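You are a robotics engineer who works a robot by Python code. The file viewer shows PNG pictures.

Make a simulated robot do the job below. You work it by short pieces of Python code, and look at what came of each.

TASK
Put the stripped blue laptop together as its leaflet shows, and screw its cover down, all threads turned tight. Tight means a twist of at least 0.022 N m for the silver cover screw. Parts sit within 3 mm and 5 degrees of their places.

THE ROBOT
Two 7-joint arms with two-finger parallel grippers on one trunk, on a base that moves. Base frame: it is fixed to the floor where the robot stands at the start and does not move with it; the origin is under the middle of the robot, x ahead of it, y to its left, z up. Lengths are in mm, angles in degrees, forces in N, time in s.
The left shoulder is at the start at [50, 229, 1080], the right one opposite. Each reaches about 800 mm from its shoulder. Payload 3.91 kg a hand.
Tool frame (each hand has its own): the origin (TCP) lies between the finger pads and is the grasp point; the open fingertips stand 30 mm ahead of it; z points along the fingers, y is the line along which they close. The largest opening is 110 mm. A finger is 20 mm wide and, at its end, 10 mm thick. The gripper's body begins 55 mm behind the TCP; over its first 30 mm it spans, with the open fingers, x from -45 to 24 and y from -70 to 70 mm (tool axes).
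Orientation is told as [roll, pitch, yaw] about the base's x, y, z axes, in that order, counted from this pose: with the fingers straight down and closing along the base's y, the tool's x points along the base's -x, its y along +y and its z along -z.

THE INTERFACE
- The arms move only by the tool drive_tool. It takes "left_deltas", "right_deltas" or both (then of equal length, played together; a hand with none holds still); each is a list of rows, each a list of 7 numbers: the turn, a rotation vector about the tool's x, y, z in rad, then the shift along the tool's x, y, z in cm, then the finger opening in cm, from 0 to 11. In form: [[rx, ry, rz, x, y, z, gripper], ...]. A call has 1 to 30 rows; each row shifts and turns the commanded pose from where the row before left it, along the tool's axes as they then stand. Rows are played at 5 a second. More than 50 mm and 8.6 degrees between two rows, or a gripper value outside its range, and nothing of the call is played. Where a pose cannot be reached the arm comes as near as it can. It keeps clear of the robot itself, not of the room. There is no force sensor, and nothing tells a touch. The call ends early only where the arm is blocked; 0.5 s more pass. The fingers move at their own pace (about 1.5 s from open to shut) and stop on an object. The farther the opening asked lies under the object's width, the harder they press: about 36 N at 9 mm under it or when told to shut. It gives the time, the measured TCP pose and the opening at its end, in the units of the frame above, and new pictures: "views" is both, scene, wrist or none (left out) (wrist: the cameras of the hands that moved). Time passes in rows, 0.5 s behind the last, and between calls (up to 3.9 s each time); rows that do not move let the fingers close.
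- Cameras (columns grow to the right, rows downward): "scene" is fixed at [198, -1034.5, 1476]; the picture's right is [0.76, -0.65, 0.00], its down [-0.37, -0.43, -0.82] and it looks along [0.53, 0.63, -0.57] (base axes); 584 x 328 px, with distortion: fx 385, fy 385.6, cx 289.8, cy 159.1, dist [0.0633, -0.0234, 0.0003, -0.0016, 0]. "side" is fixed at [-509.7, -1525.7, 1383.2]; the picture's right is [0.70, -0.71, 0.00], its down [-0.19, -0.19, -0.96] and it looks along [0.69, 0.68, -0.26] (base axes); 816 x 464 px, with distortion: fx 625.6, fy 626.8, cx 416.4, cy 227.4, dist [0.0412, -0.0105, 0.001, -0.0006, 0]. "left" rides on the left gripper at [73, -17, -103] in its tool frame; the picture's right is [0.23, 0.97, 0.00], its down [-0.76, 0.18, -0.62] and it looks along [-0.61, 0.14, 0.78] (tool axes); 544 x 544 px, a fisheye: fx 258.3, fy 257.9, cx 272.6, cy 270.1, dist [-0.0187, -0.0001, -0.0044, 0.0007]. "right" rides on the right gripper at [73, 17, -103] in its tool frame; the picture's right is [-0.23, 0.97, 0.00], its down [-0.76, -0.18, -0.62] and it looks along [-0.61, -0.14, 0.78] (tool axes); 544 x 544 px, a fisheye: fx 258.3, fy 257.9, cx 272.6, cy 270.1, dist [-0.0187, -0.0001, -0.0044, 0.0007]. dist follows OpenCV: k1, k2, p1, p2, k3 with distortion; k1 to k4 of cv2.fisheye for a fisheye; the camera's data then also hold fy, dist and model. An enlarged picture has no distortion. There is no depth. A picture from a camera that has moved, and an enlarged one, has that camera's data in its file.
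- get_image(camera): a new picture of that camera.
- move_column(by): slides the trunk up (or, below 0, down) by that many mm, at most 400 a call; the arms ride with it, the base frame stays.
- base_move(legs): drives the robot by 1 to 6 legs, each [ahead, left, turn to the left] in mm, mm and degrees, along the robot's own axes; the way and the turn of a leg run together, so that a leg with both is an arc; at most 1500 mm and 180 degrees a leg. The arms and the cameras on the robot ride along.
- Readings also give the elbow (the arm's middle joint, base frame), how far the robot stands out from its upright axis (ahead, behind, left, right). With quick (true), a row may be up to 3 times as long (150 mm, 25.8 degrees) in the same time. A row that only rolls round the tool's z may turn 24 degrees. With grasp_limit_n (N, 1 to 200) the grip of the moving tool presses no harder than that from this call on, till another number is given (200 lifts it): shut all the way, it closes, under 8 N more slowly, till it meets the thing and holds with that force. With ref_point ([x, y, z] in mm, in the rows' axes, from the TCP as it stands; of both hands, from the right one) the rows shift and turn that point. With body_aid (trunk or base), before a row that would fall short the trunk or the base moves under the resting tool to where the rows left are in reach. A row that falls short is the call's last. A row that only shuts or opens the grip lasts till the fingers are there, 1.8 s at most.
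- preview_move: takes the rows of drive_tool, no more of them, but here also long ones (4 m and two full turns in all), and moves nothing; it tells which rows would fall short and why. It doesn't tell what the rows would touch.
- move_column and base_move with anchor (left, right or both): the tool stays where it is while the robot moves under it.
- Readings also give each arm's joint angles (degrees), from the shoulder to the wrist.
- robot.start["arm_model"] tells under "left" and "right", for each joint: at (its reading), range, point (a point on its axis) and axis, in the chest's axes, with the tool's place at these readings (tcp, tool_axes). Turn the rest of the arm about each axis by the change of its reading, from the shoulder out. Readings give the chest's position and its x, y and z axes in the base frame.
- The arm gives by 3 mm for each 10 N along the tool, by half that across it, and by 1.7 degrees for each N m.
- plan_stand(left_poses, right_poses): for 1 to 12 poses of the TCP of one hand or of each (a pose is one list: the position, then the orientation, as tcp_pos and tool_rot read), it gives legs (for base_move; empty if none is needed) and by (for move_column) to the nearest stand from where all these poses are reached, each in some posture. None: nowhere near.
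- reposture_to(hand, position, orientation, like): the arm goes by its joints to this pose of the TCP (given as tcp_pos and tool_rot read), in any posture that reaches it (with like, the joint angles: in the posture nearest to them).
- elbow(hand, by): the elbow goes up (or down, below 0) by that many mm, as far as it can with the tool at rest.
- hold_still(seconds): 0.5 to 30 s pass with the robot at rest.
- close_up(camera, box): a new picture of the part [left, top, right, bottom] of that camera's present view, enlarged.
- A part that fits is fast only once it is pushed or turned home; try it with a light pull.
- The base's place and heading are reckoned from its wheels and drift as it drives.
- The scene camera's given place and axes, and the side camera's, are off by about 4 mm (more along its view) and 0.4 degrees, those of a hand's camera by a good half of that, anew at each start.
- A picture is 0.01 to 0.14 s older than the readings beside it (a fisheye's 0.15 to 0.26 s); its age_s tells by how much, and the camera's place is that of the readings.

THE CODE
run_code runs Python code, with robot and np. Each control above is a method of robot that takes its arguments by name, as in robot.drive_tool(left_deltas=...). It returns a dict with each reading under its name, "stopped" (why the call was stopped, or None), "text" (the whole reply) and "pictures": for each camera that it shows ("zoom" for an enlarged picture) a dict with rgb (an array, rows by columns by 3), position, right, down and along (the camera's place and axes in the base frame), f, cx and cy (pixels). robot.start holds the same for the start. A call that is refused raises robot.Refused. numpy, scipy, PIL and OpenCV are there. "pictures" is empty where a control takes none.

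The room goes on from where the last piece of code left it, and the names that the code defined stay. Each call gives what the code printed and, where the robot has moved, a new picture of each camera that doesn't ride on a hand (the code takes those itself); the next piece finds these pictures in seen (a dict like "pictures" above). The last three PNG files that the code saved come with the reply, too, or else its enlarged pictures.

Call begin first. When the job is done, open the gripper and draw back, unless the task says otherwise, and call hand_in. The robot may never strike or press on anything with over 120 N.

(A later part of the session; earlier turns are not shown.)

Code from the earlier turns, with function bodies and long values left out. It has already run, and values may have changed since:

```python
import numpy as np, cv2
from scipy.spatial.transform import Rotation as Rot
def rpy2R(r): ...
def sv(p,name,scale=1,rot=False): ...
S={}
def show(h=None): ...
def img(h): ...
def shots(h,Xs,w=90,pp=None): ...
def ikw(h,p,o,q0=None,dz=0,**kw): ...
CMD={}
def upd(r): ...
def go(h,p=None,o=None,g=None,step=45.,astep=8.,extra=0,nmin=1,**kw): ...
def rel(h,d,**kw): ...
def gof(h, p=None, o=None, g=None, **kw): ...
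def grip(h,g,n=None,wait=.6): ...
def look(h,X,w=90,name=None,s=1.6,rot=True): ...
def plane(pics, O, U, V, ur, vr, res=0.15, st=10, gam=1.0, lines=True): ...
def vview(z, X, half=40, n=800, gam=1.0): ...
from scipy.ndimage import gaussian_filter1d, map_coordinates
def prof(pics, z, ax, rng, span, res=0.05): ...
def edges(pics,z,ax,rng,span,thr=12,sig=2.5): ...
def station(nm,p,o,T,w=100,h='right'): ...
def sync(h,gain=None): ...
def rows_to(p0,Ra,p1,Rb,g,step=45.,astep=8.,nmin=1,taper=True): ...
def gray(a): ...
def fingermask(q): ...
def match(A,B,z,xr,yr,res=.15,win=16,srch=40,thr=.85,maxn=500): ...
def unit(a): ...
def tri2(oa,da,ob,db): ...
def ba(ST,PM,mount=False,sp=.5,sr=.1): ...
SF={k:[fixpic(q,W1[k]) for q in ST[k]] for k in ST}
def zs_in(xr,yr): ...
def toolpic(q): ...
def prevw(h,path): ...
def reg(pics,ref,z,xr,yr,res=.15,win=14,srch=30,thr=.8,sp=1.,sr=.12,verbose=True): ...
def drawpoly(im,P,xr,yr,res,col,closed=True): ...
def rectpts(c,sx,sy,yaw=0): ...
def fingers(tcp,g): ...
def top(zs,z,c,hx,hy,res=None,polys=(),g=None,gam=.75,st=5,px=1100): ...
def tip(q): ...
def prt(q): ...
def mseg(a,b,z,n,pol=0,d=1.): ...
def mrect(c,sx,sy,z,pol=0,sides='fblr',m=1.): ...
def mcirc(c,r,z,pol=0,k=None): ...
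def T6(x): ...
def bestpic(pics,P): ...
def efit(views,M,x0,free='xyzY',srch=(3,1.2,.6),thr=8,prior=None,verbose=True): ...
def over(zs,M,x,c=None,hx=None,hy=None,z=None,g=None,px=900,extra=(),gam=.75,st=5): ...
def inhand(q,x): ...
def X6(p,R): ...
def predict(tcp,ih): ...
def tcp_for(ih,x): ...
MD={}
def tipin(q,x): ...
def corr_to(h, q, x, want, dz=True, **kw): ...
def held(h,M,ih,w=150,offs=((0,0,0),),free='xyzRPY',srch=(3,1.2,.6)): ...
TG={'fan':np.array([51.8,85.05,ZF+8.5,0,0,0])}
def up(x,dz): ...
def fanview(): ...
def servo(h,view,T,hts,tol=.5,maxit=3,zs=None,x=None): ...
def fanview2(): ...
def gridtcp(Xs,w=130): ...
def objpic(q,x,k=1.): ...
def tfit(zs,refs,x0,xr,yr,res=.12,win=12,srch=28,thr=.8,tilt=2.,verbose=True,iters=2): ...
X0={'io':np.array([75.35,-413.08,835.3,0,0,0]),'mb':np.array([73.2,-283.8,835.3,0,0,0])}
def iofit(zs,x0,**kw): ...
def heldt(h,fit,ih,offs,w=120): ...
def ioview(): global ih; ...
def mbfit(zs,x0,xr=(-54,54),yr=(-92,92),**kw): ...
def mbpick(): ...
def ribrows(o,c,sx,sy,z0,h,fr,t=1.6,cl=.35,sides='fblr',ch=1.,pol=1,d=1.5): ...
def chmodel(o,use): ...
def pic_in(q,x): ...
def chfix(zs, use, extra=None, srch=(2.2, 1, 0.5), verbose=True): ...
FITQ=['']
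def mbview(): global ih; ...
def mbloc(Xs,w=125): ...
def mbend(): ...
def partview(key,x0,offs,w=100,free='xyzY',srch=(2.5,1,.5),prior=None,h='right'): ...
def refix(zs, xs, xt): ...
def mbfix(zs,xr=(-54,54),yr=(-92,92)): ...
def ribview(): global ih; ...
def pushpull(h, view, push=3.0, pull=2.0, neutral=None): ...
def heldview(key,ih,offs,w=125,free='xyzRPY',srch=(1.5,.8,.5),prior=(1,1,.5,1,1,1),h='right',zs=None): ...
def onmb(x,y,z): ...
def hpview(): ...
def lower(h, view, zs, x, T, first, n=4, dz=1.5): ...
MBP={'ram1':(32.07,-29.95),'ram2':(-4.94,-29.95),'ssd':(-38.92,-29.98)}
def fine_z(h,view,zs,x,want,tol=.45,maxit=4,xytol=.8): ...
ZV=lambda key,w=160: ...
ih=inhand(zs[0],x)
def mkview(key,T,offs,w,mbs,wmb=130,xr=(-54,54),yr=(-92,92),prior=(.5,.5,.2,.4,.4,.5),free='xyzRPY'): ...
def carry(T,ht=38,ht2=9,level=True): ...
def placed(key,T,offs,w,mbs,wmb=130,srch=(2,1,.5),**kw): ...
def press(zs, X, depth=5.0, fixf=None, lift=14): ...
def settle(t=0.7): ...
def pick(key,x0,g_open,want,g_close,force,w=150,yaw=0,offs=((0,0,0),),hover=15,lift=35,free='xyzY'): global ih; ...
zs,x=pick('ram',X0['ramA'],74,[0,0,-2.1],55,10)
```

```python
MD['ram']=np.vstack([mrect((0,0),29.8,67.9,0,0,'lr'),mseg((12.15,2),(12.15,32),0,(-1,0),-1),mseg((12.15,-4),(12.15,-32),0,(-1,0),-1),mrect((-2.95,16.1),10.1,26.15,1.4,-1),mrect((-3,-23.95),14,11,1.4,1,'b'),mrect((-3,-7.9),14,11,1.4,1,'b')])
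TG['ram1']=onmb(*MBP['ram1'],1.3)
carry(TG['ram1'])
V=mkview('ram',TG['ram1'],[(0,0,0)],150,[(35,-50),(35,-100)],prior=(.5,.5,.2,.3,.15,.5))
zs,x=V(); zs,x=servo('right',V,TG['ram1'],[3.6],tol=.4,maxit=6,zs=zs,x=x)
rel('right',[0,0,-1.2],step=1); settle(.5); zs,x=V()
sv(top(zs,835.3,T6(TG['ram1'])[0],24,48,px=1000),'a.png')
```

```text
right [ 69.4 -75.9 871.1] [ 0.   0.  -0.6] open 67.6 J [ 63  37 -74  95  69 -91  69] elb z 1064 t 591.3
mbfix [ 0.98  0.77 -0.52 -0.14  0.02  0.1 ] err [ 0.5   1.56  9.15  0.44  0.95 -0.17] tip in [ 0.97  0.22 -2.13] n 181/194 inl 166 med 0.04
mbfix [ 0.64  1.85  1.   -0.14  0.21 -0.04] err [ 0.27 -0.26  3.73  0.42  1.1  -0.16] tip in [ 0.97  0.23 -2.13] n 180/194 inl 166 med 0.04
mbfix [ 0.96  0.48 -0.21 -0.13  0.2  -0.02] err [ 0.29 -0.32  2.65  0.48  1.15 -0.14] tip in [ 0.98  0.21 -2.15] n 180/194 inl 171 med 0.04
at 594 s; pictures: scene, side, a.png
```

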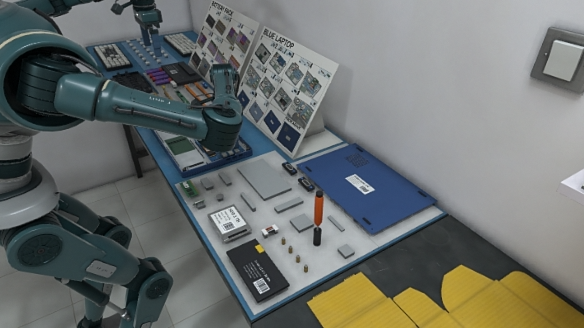

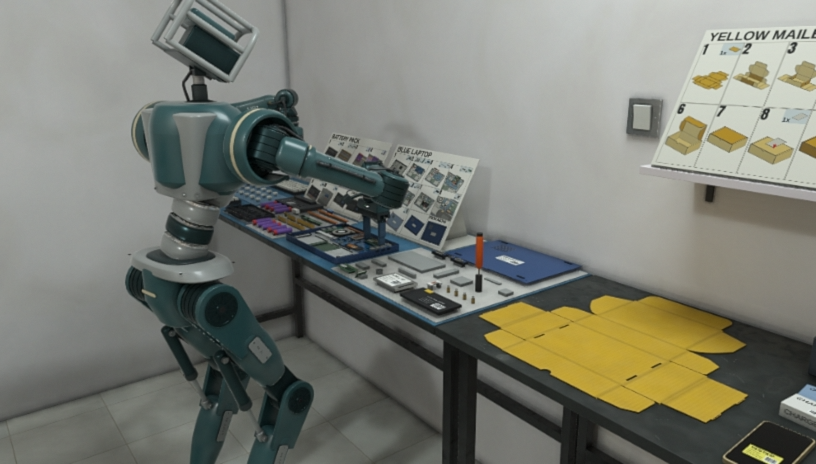

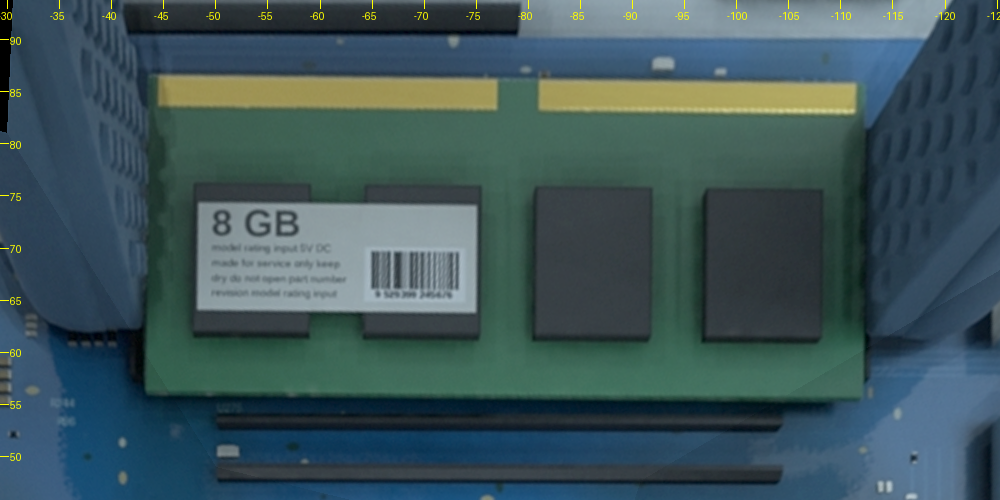

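```python
grip('right',71.5); rel('right',[0,0,12],step=3); settle(.5)
MBS=[(35,-50),(35,-100)]
zs,x=placed('ram',TG['ram1'],[(0,0,0)],140,MBS,srch=(1.2,.6))
sv(top(zs,834.6,T6(TG['ram1'])[0],24,48,px=900),'a.png')
assert abs(x[2]-TG['ram1'][2])<1.2 and np.abs(x[:2]-TG['ram1'][:2]).max()<.8
press(zs,TG['ram1'][:3]+[-3,0,1.4],5,lambda:mbfix(shots('right',[[35,-50,833],[35,-105,833]],120)))
grip('right',74)
zs,x=placed('ram',TG['ram1'],[(0,0,0)],140,MBS,srch=(1,.5))
sv(over(zs,MD['ram'],x,px=900),'b.png')
```

```text
mbfix [ 1.38 -0.29 -0.42 -0.13  0.1  -0.04] PLACED err [-0.18 -0.2  -0.02  0.21  1.12  0.5 ] n 190/194 inl 190 med 0.04
mbfix [ 0.13  0.64  0.15 -0.06  0.16  0.03] pressed: tip [ 66.27 -76.89 835.19] cmd tip z 830.40
mbfix [ 1.02  0.25  0.54 -0.04  0.22 -0.08] PLACED err [-0.22 -0.01  0.19  0.31  1.19  0.5 ] n 193/194 inl 193 med 0.04
at 609 s; pictures: scene, side, a.png, b.png
```

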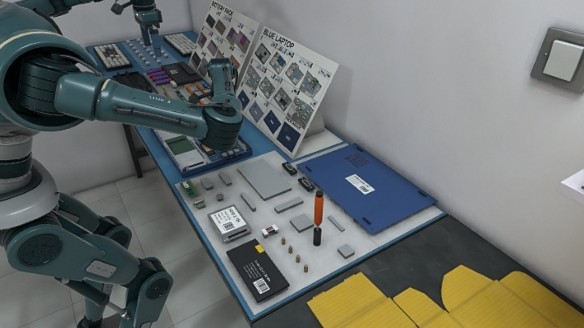

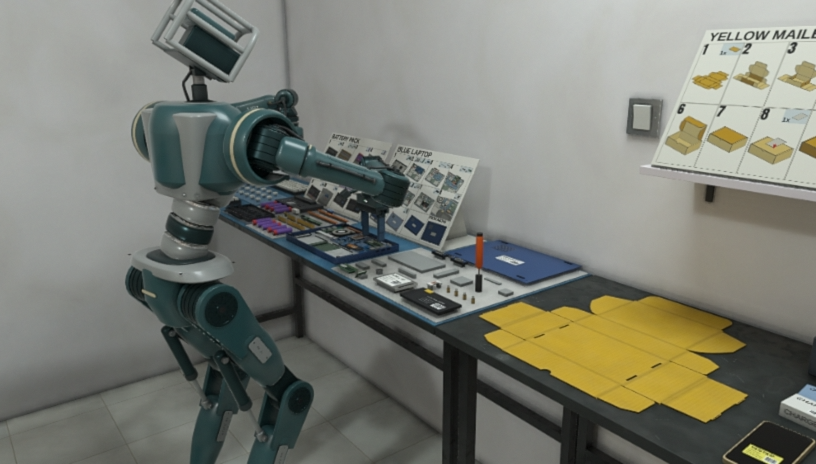

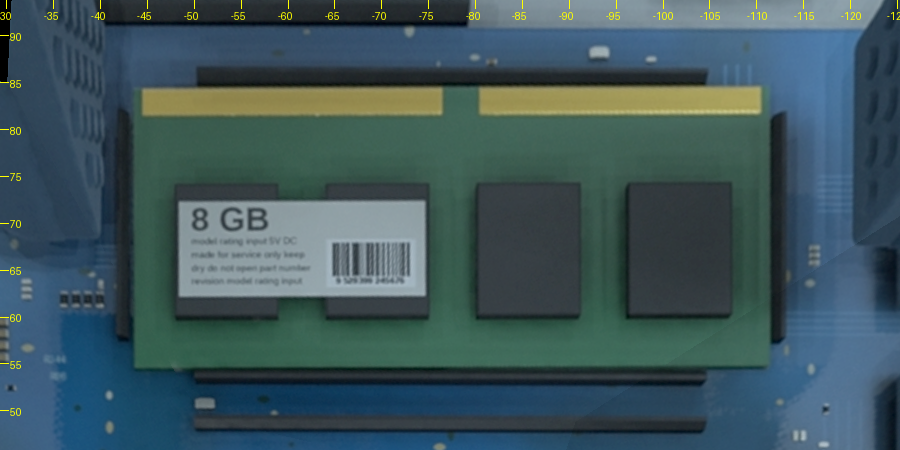

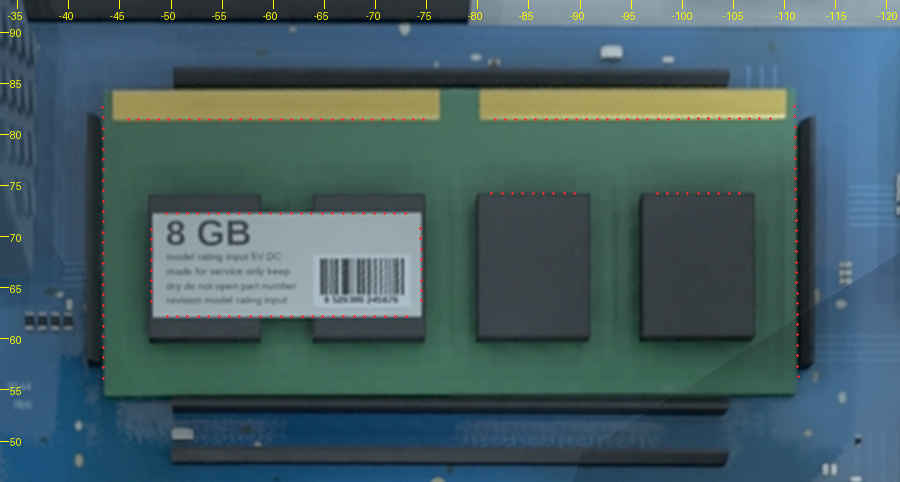

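```python
def column(by):
    upd(robot.move_column(by=by)); settle(.7)
    for h in('left','right'): sync(h,1)
rel('right',[0,0,20]); column(70); show()
zs,x=pick('ram',X0['ramB'],74,[0,0,-2.1],55,10)
sv(over(zs,MD['ram'],x,px=700),'a.png')
TG['ram2']=onmb(*MBP['ram2'],1.3)
assert abs(tipin(zs[0],x)[2]+2.1)<1.2
carry(TG['ram2'])
MBS=[(15,-25),(40,-120),(60,-30)]
V=mkview('ram',TG['ram2'],[(0,0,0)],150,MBS,prior=(.5,.5,.2,.3,.15,.5))
zs,x=V(); zs,x=servo('right',V,TG['ram2'],[3.6],tol=.4,maxit=6,zs=zs,x=x)
rel('right',[0,0,-1.2],step=1); settle(.5); zs,x=V()
sv(top(zs,835.3,T6(TG['ram2'])[0],24,48,px=900),'b.png')
```

```text
left [ -21.3  279.  1130.3] [-0.1  0.2  0.1] open 109.9 J [  88   44  -74  100  -88  105 -137] elb z 1246 t 612.2
right [ 66.5 -78.8 969.5] [ 0.   0.  -0.6] open 74.2 J [ 66  38 -73  98  71 -94  70] elb z 1146 t 612.2
right [-114.8 -225.3  880.2] [-0.1 -0.1  0.5] open 74.2 J [ 40  73 -79 134  53 -74  78] elb z 1164 t 616.4
fit [-114.3  -222.7   834.67    0.      0.     -0.1 ] n 193/194 inl 190 med 0.08
  tip in [ 0.46 -0.9  16.9 ] [-0.02 -0.05  0.53] n 193/194 inl 190 med 0.08
shift [ -0.46   0.9  -12.9 ]
fit [-114.02 -223.57  832.84    0.      0.     -0.14] n 192/194 inl 189 med 0.09
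  tip in [-0.17 -0.64  4.38] [0.03 0.06 0.57] n 192/194 inl 189 med 0.09
shift [ 0.17  0.63 -6.48]
fit [-114.19 -222.51  834.17    0.      0.     -0.11] n 192/194 inl 187 med 0.09
  tip in [ 0.34  0.12 -2.88] [-0.03  0.01  0.54] n 192/194 inl 187 med 0.09
shift [-0.34 -0.12  0.78]
fit [-114.29 -222.49  834.27    0.      0.     -0.11] n 192/194 inl 188 med 0.09
  tip in [ 0.47 -0.04 -2.96] [-0.04  0.    0.53] n 192/194 inl 188 med 0.09
shift [-0.47  0.04  0.86]
fit [-116.04 -223.21  834.06    0.      0.     -0.08] n 193/194 inl 192 med 0.09
  tip in [-0.36  0.43 -0.9 ] [ 0.08 -0.06  0.56] n 193/194 inl 192 med 0.09
shift [ 0.36 -0.43 -1.2 ]
fit [-114.9  -223.11  833.88    0.      0.     -0.17] n 193/194 inl 189 med 0.09
  tip in [-0.38  0.48 -2.03] [-0.04 -0.03  0.53] n 193/194 inl 189 med 0.09
grip 67.3
fit [-114.72 -223.96  834.11    0.      0.      0.11] n 175/194 inl 173 med 0.07
  tip in [-0.83  0.25 -2.  ] [ 0.   -0.09  0.31] n 175/194 inl 173 med 0.07
held [-113.5  -224.21  867.62    0.01    0.8     0.32] tip in [-0.77  0.25 -2.1 ] [-0.09 -0.88  0.16] n 186/194 inl 185 med 0.05
right [ 32.  -78.5 870. ] [-0.1  0.   0. ] open 67.3 J [ 55  38 -77  97  61 -84  72] elb z 1102 t 634.5
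mbfix [ 1.54  1.39  0.01 -0.04  0.15 -0.03] err [ 0.88  0.28  8.82 -0.01  1.12  0.03] tip in [-0.75  0.21 -2.14] n 181/194 inl 166 med 0.05
mbfix [ 0.82 -0.19 -0.4  -0.17  0.14  0.01] err [-0.47 -0.05  3.67  0.03  1.14  0.02] tip in [-0.75  0.2  -2.13] n 182/194 inl 166 med 0.05
mbfix [ 1.11  0.22 -0.61 -0.07  0.17  0.02] err [0.03 1.01 2.68 0.03 1.09 0.06] tip in [-0.74  0.22 -2.15] n 183/194 inl 167 med 0.05
mbfix [ 0.8   0.51 -0.02 -0.13  0.03  0.01] err [ 0.42 -0.65  3.62  0.01  1.06  0.04] tip in [-0.75  0.21 -2.14] n 182/194 inl 165 med 0.05
mbfix [ 1.98  0.04  0.66 -0.17  0.06  0.01] err [-0.55  0.08  3.52  0.    1.08  0.04] tip in [-0.75  0.2  -2.13] n 181/194 inl 166 med 0.05
mbfix [ 0.65 -1.    0.36 -0.06  0.09 -0.02] err [ 0.41 -0.52  3.58  0.03  1.05  0.04] tip in [-0.75  0.22 -2.14] n 182/194 inl 166 med 0.05
mbfix [ 0.69 -0.98  0.38 -0.1   0.08 -0.02] err [ 0.33 -0.49  3.51 -0.    1.04  0.04] tip in [-0.75  0.21 -2.13] n 181/194 inl 166 med 0.05
mbfix [ 0.16  0.14 -0.69 -0.14  0.15  0.01] err [0.77 0.48 2.46 0.01 1.1  0.05] tip in [-0.75  0.21 -2.14] n 182/194 inl 168 med 0.05
at 642 s; pictures: scene, side, a.png, b.png
```

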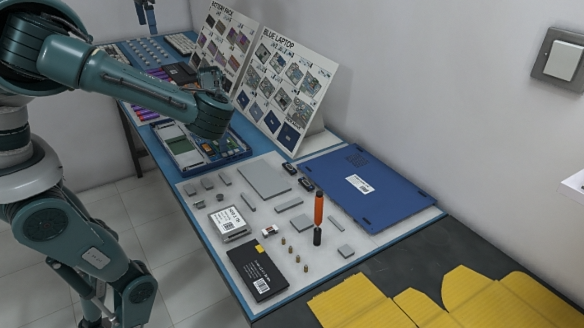

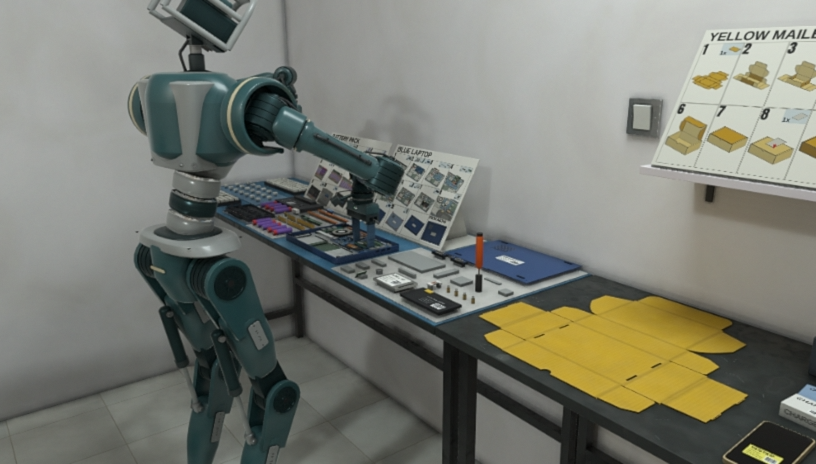

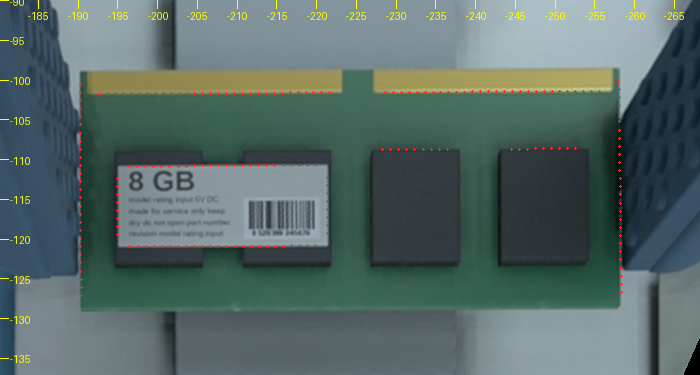

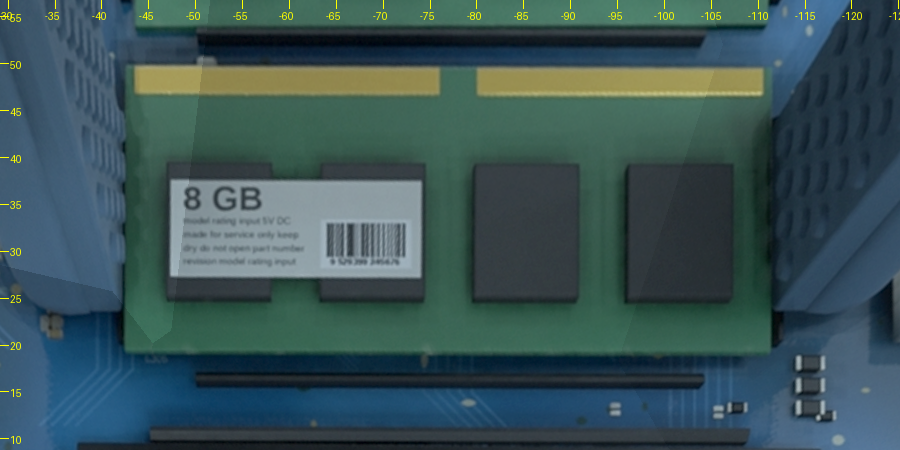

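```python
def trim(V,T,zs,x,tol=.5,n=6,gain=.6):
    for i in range(n):
        e=(x-T)[:2]
        if np.abs(e).max()<tol: break
        rel('right',[-gain*e[0],-gain*e[1],0]); settle(.5); zs,x=V()
    return zs,x
zs,x=trim(V,TG['ram2'],zs,x,.55)
assert np.abs((x-TG['ram2'])[:2]).max()<.65
grip('right',71.5); rel('right',[0,0,12],step=3); settle(.5)
zs,x=placed('ram',TG['ram2'],[(0,0,0)],140,MBS,srch=(1.2,.6))
sv(top(zs,834.6,T6(TG['ram2'])[0],24,48,px=700),'a.png')
assert abs(x[2]-TG['ram2'][2])<1.2 and np.abs(x[:2]-TG['ram2'][:2]).max()<.8
press(zs,TG['ram2'][:3]+[-3,0,1.4],5,lambda:mbfix(shots('right',[[15,-30,833],[35,-122,833]],120)))
grip('right',74)
zs,x=placed('ram',TG['ram2'],[(0,0,0)],140,MBS,srch=(1,.5))
sv(top(zs,834.6,(35,-70),55,62,px=900),'b.png')
```

```text
mbfix [ 1.27  0.85 -1.4  -0.1   0.03  0.06] err [ 0.03  0.2   2.5  -0.01  1.09  0.02] tip in [-0.75  0.21 -2.14] n 182/194 inl 169 med 0.05
mbfix [ 0.09  0.37  0.14 -0.06  0.13  0.04] PLACED err [-0.07  0.12 -0.01  0.25  1.14  0.15] n 191/194 inl 191 med 0.04
mbfix [ 0.03  0.8   0.25 -0.07  0.09  0.03] pressed: tip [ 29.73 -77.72 835.23] cmd tip z 830.40
mbfix [ 1.25 -0.46 -0.01 -0.11  0.12  0.05] PLACED err [-0.27 -0.06  0.08  0.2   1.22  0.11] n 193/194 inl 193 med 0.05
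at 659 s; pictures: scene, side, a.png, b.png
```

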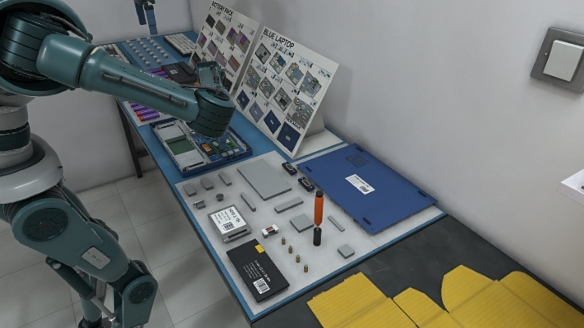

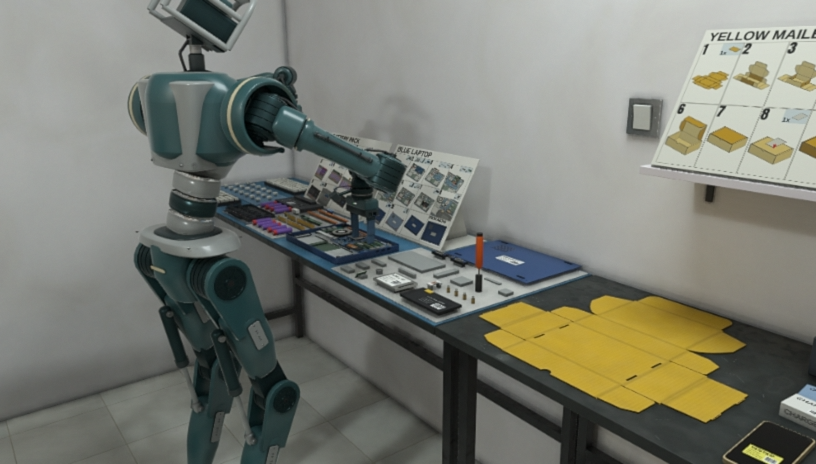

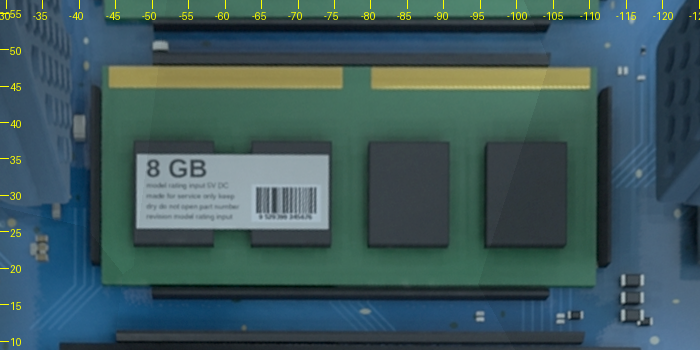

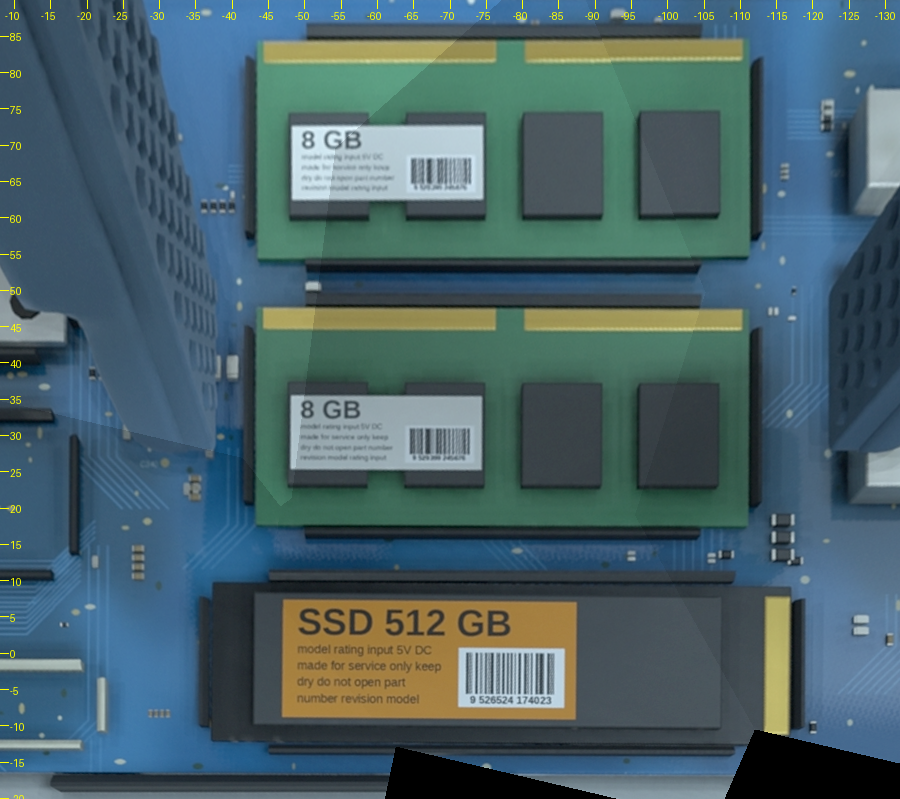

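```python
MD['coin']=mcirc((0,0),9.95,0,-1,60)
X0['coin']=efit([SF[k] for k in 'ef'],MD['coin'],[-60,-298,837,0,0,0],'xyz')
rel('right',[0,0,20])
go('right',[-60,-298,900],[0,0,0],30); gof('right',[-60,-298,882],step=8); show('right')
C1=shots('right',[[-60,-298,836]],90)
x=efit(C1,MD['coin'],X0['coin']-[0,0,1.3,0,0,0],'xy'); print(tipin(C1[0],x))
print(edges([objpic(q,x) for q in C1],0,1,(-13,13),(-.5,.5),20),edges([objpic(q,x) for q in C1],0,0,(-13,13),(-.5,.5),20))
sv(over(C1,MD['coin'],x,g=30,hx=16,hy=28,px=900),'a.png')
W1_=shots('right',[[-113,-290,832]],90); sv(vview(W1_[0],[-113,-290,832],25,800,.7),'b.png')
```

```text
fit [ -60.16 -297.88  836.73    0.      0.      0.  ] n 120/120 inl 108 med 0.06
right [ -60.5 -299.   880.2] [-0.1  0.   0. ] open 31.4 J [ 42  82 -77 123  64 -65  60] elb z 1203 t 664.3
fit [ -60.7  -297.84  835.43    0.      0.      0.  ] n 57/60 inl 52 med 0.12
[-0.167 -0.248 16.421]
[(-11.75, -44), (-10.8, -34), (-10.1, 163), (10.05, -211), (11.25, 38)] [(-11.9, -41), (-11.3, 190), (-10.15, 129), (-9.75, -75), (10.0, -196), (11.0, 23), (11.75, 27)]
at 664 s; pictures: scene, side, a.png, b.png
```

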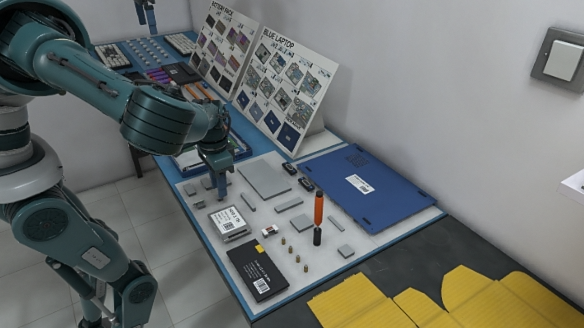

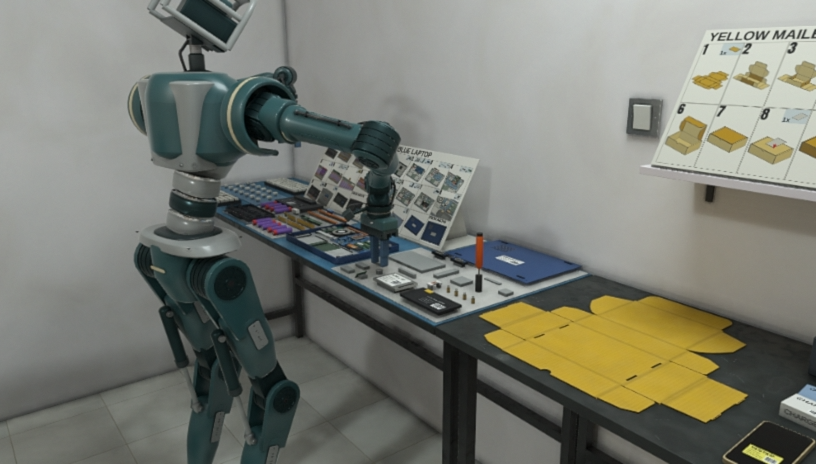

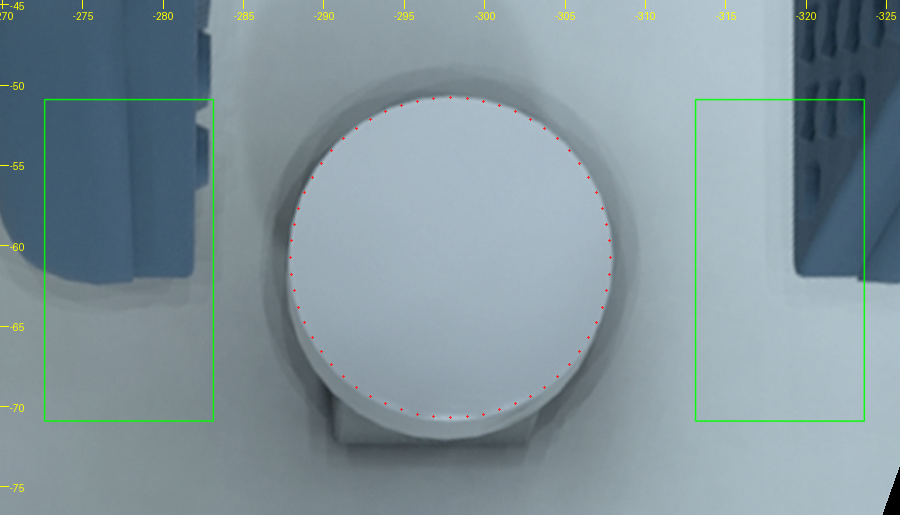

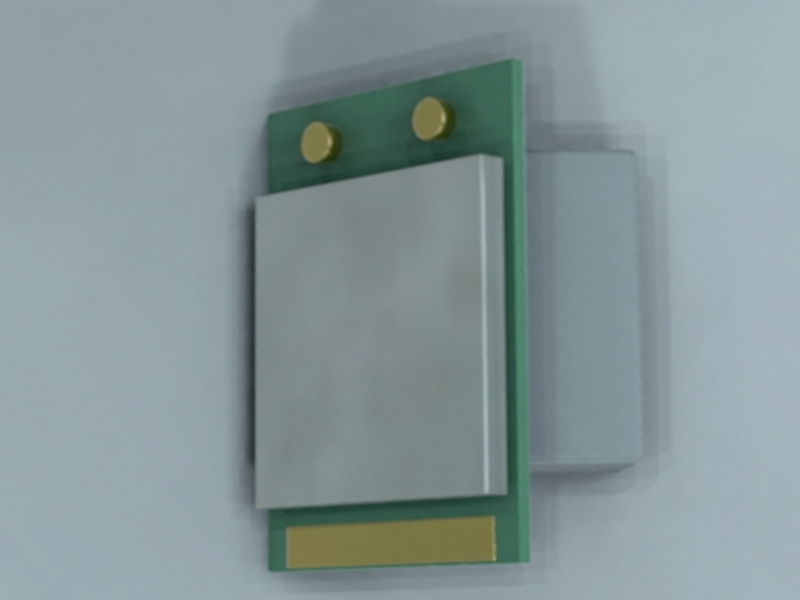

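```python
def ringr(zs,x,a0=0,a1=360):
    o_=[objpic(q,x) for q in zs]; rr=[]
    for a in np.radians(np.arange(a0,a1,6)):
        U=[np.cos(a),np.sin(a),0];Vv=[-np.sin(a),np.cos(a),0]
        c=plane(o_,[0,0,0],U,Vv,(9,11),(-.2,.2),.02,0).astype(float).mean((0,2)); d=gaussian_filter1d(c,5,order=1); rr.append(9+.02*(5+np.argmin(d[5:-5])))
    return np.array(rr)
for k in 'fe': r_=ringr(SF[k],X0['coin']); print(k,np.median((r_[:30]+r_[30:])/2)*1.005)
r_=ringr(C1,x); print(np.median((r_[10:20]+r_[40:50])/2))
MD['coin']=mcirc((0,0),9.98,0,-1,72); MD['coin']=MD['coin'][MD['coin'][:,0]>-6]
def coinview(x0): return partview('coin',x0,[(0,0,0)],90,'xyz',prior=[3,3,1,1,1,1])
zs,x=coinview(x)
corr_to('right',zs[0],x,[0,0,4],step=4); zs,x=coinview(x); print(CMD['right'][0])
zs,x=fine_z('right',coinview,zs,x,np.array([0,0,-2.5]),tol=.55); print(CMD['right'][0])
ih=inhand(zs[0],x)
sv(over(zs,MD['coin'],x,g=30,hx=16,hy=28,px=700),'a.png')
look('scene',[-60,-298,835],60,'c',1.5)
```

```text
f 9.959549999999998
e 10.155524999999999
10.085
fit [ -61.07 -297.76  836.19    0.      0.      0.  ] n 50/51 inl 48 med 0.01
  tip in [ 0.2  -0.33 15.66] [-0.05 -0.03 -0.01] n 50/51 inl 48 med 0.01
shift [ -0.2    0.33 -11.66]
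fit [ -59.88 -296.58  836.31    0.      0.      0.  ] n 49/51 inl 47 med 0.02
  tip in [0.46 0.   2.61] [-0.03 -0.01 -0.06] n 49/51 inl 47 med 0.02
[ -60.53  -297.838  870.009]
shift [-0.46 -0.   -5.11]
fit [ -60.99 -297.92  836.62    0.      0.      0.  ] n 49/51 inl 47 med 0.01
  tip in [ 0.06 -0.01 -2.55] [ 0.05  0.09 -0.02] n 49/51 inl 47 med 0.01
[ -60.99  -297.842  864.896]
at 668 s; pictures: scene, side, a.png, c.png
```

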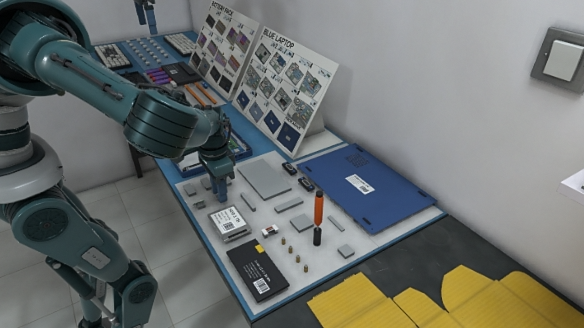

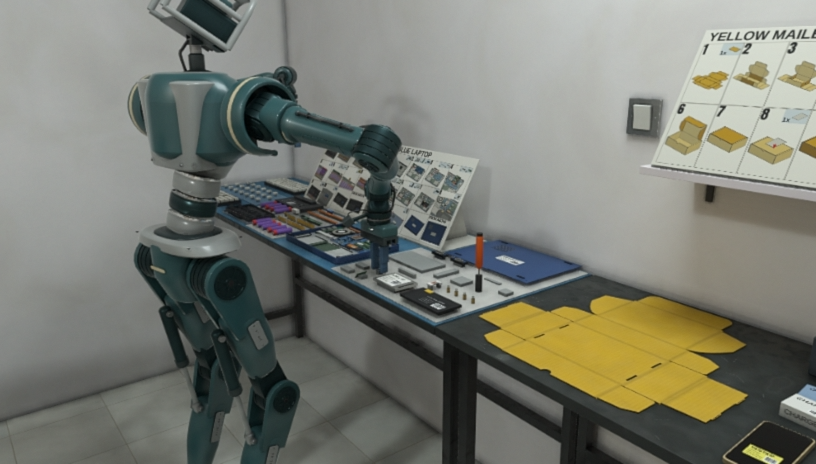

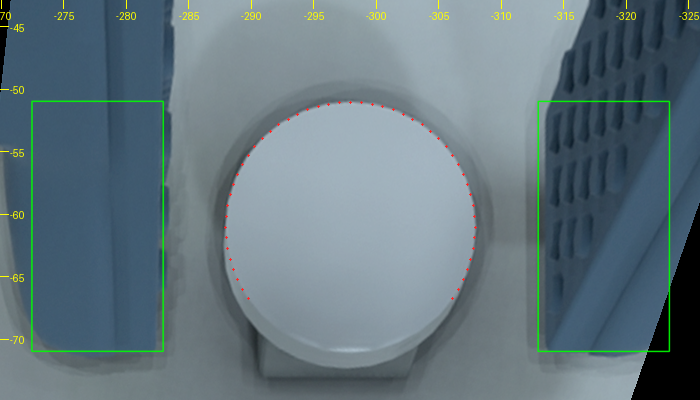

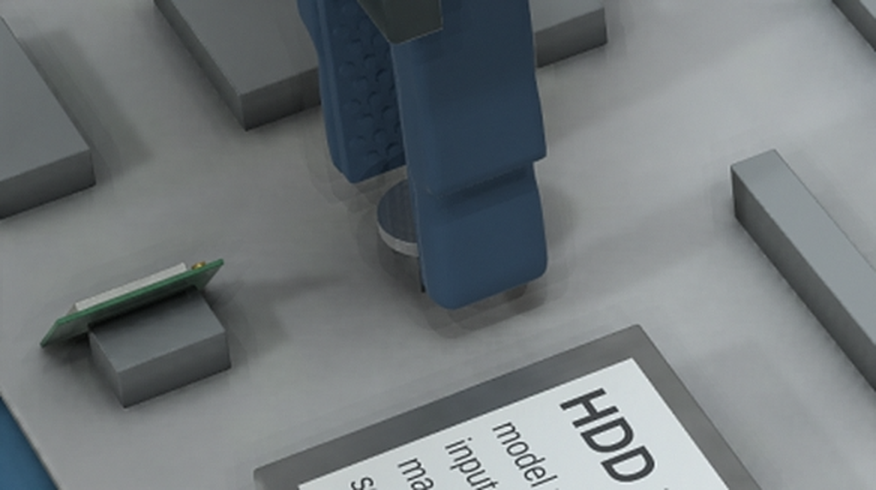

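```python
rel('right',[0,0,-.9]); settle(.5); zs,x=coinview(x)
print('grip',grip('right',8,8,wait=1.2)); zs,x=coinview(x); ih=inhand(zs[0],x)
rel('right',[0,0,10],step=2); rel('right',[0,0,25],step=10); settle(.6)
zs,x=heldview('coin',ih,[(0,0,0)],90,'xyz',prior=(1,1,.3,1,1,1)); ih=inhand(zs[0],x)
sv(over(zs,MD['coin'],x,hx=16,hy=28,px=700),'a.png')
assert S['right_opening']>17
TG['coin']=onmb(*MBP['coin'],3.2); TG['coin'][5]=x[5]
carry(TG['coin'])
MBS=[(0,-5),(25,-30)]
V=mkview('coin',TG['coin'],[(0,0,0)],110,MBS,wmb=120,free='xy',yr=(0,92))
zs,x=V(); zs,x=servo('right',V,TG['coin'],[3.2],tol=.45,maxit=5,zs=zs,x=x)
sv(top(zs,833.3,T6(TG['coin'])[0],22,30,px=900),'b.png')
```

```text
fit [ -61.27 -297.96  837.42    0.      0.      0.  ] n 49/51 inl 46 med 0.02
  tip in [-0.19  0.03 -3.11] [-0.08  0.09  0.04] n 49/51 inl 46 med 0.02
grip 19.6
fit [ -60.97 -298.35  837.11    0.      0.      0.  ] n 44/51 inl 38 med 0.03
  tip in [-0.5   0.42 -2.91] [-0.08  0.1   0.04] n 44/51 inl 38 med 0.03
held [ -59.33 -298.67  870.15    0.02   -0.05   -0.02] tip in [-0.26  1.12 -2.89] [-0.08  0.1   0.04] n 22/51 inl 11 med 0.24
right [ 21.1  -5.7 871.5] [ 0.3 -0.1  0. ] open 19.6 J [ 56  26 -78  91  59 -86  77] elb z 1089 t 681.1
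mbfix [-0.28  1.39  0.62  0.35 -0.03  0.04] err [ 0.95  1.84  7.69  0.62 -0.13 -0.01] tip in [-0.55  0.46 -2.88] n 44/51 inl 40 med 0.07
mbfix [ 0.59  0.43 -1.22  0.37  0.2  -0.02] err [-0.71 -0.24  3.73  0.62  0.03 -0.07] tip in [-0.55  0.47 -2.88] n 44/51 inl 40 med 0.06
mbfix [ 0.58  0.08 -0.89  0.45  0.09  0.03] err [ 0.77  0.15  3.97  0.69 -0.07 -0.02] tip in [-0.54  0.48 -2.88] n 45/51 inl 40 med 0.05
mbfix [ 0.83 -0.61  1.2   0.33 -0.01  0.04] err [ 0.61  0.22  2.87  0.63 -0.2   0.04] tip in [-0.54  0.47 -2.88] n 45/51 inl 40 med 0.06
mbfix [1.51 0.29 0.13 0.21 0.08 0.04] err [-0.66 -0.15  2.63  0.52 -0.18  0.01] tip in [-0.55  0.46 -2.88] n 44/51 inl 39 med 0.06
mbfix [ 1.66  0.2  -1.19  0.33  0.08  0.05] err [ 0.75  0.13  3.83  0.66 -0.07 -0.04] tip in [-0.55  0.47 -2.88] n 45/51 inl 41 med 0.05
at 687 s; pictures: scene, side, a.png, b.png
```

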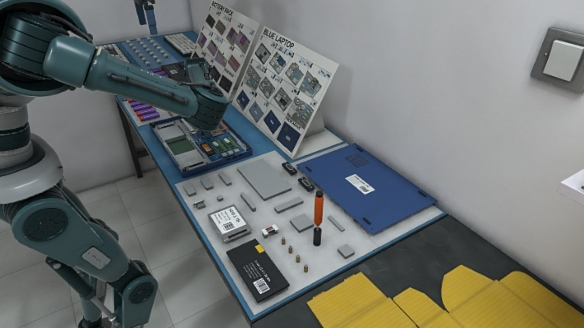

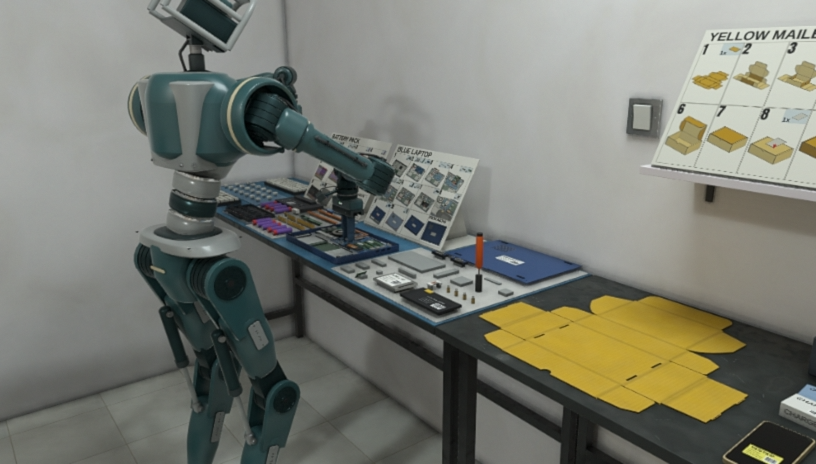

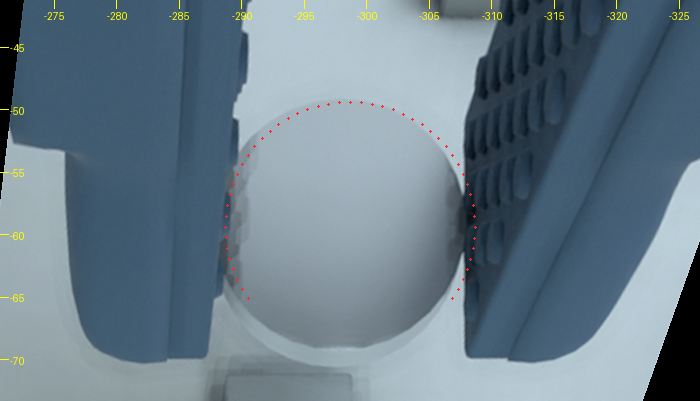

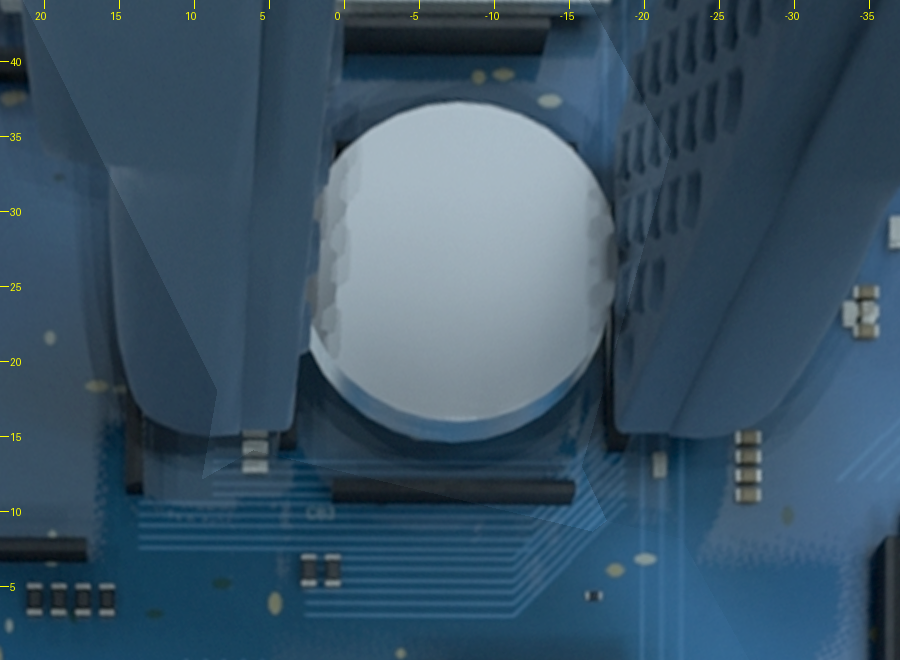

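```python
rel('right',[-.4,-.05,-1.8],step=1); settle(.5); zs,x=V()
zs,x=trim(V,TG['coin'],zs,x,.5,gain=.5)
rel('right',[0,0,-1.1]); settle(.5); zs,x=V()
zs,x=trim(V,TG['coin'],zs,x,.6,3,gain=.5)
grip('right',25); rel('right',[0,0,12],step=3); settle(.5)
def placed2(key,T,w,mbs,free='xy',**kw):
    pp=img('right'); zs=shots('right',[T[:3]],w,pp)+shots('right',[[*m,833] for m in mbs],120,pp); zs=mbfix(zs,**kw)
    x=efit(zs[:1],MD[key],T,free,(2,1,.5),verbose=False); print('PLACED err',np.round(x-T,2),FITQ[0]); return zs,x
zs,x=placed2('coin',TG['coin'],90,MBS,yr=(0,92))
sv(over(zs,MD['coin'],x,z=835.3,hx=18,hy=24,px=800),'b.png')
```

```text
mbfix [ 1.98 -0.1  -0.54  0.23 -0.    0.07] err [ 0.05 -0.54  1.58  0.52 -0.13  0.02] tip in [-0.55  0.46 -2.88] n 44/51 inl 41 med 0.05
mbfix [ 1.77 -0.16 -0.57  0.43  0.1  -0.01] err [ 0.01 -0.46  1.82  0.72 -0.03 -0.05] tip in [-0.56  0.46 -2.88] n 44/51 inl 40 med 0.05
mbfix [ 0.55 -0.18  0.18  0.09  0.04 -0.05] err [ 0.19 -0.53  1.    0.45 -0.09 -0.03] tip in [-0.56  0.48 -2.88] n 44/51 inl 40 med 0.06
mbfix [1.14 1.11 0.18 0.3  0.37 0.02] PLACED err [-0.27 -0.27  0.    0.    0.    0.  ] n 51/51 inl 51 med 0.00
at 693 s; pictures: scene, side, b.png
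```

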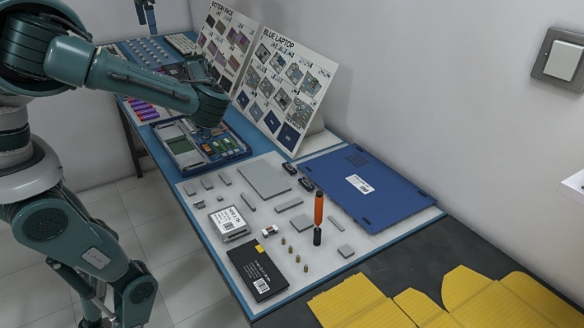

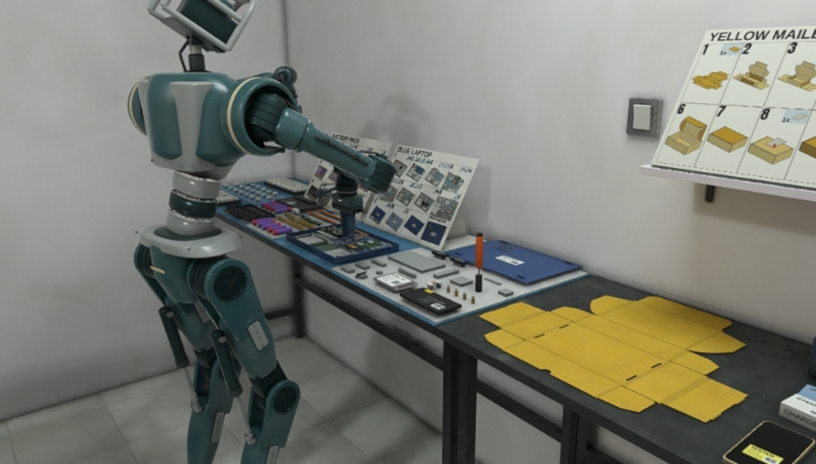

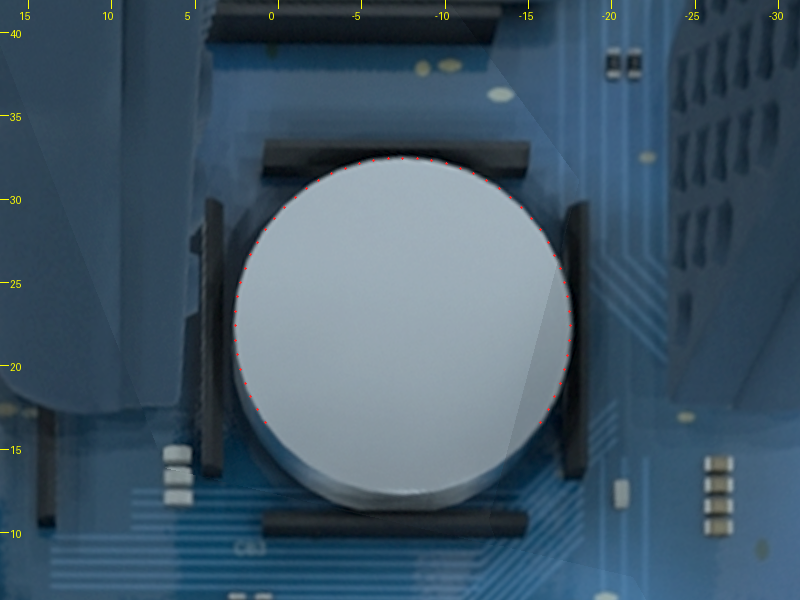

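```python
press(zs,TG['coin'][:3],5,lambda:mbfix(shots('right',[[0,-5,833],[20,-32,833]],120),yr=(0,92)))
grip('right',30); zs,x=placed2('coin',TG['coin'],90,MBS,yr=(0,92))
rel('right',[0,0,25]); 
gof('right',[-60,-255,900],[0,0,0],60); WA=shots('right',[[-113,-290,832]],80)
for o in ([0,0,90],[-25,0,90],[-45,0,90]):
    R=Rot.from_euler('x',o[0],degrees=True).as_matrix()@rpy2R([0,0,90]); tp=np.array([-113,-288,832])-R@[0,0,30]
    print(o,R[:,2],ikw('right',tp,R,margin=3))
sv(vview(WA[0],[-113,-290,832],25,800,.7),'b.png'); print(WA[0]['position'],W1_[0]['position'])
sv(np.hstack([plane(q,[-113,-289,831],[0,-np.cos(.87),np.sin(.87)],[1,0,0],(-18,18),(-20,20),.06,2,.7) for q in(WA,W1_)]),'a.png')
```

```text
mbfix [ 0.37 -0.52 -0.07  0.38  0.08 -0.03] pressed: tip [ 22.92  -6.78 835.67] cmd tip z 830.90
mbfix [ 1.98  0.52 -0.07  0.33 -0.07  0.08] PLACED err [-0.03 -0.06  0.    0.    0.    0.  ] n 51/51 inl 51 med 0.01
[0, 0, 90] [ 0.  0. -1.] (array([ 39.813,  83.175, -84.616, 130.094,  53.739, -61.558, -20.439]), np.float64(4.158705803089928e-06), array([ 360.225, -550.072, 1205.356]))
[-25, 0, 90] [ 0.    -0.423 -0.906] (array([ 50.541,  63.713, -96.196, 127.42 ,  47.019, -94.745,  -3.94 ]), np.float64(9.858151920458548e-06), array([ 437.201, -506.415, 1147.399]))
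[-45, 0, 90] [ 0.    -0.707 -0.707] (array([  62.622,   45.705, -114.9  ,  117.292,   55.623, -107.665,    9.231]), np.float64(2.7662796342141366e-05), array([ 512.779, -439.16 , 1134.655]))
[-132.39  -236.474 1006.256] [-134.226 -281.077  986.955]
at 707 s; pictures: scene, side, b.png, a.png
```

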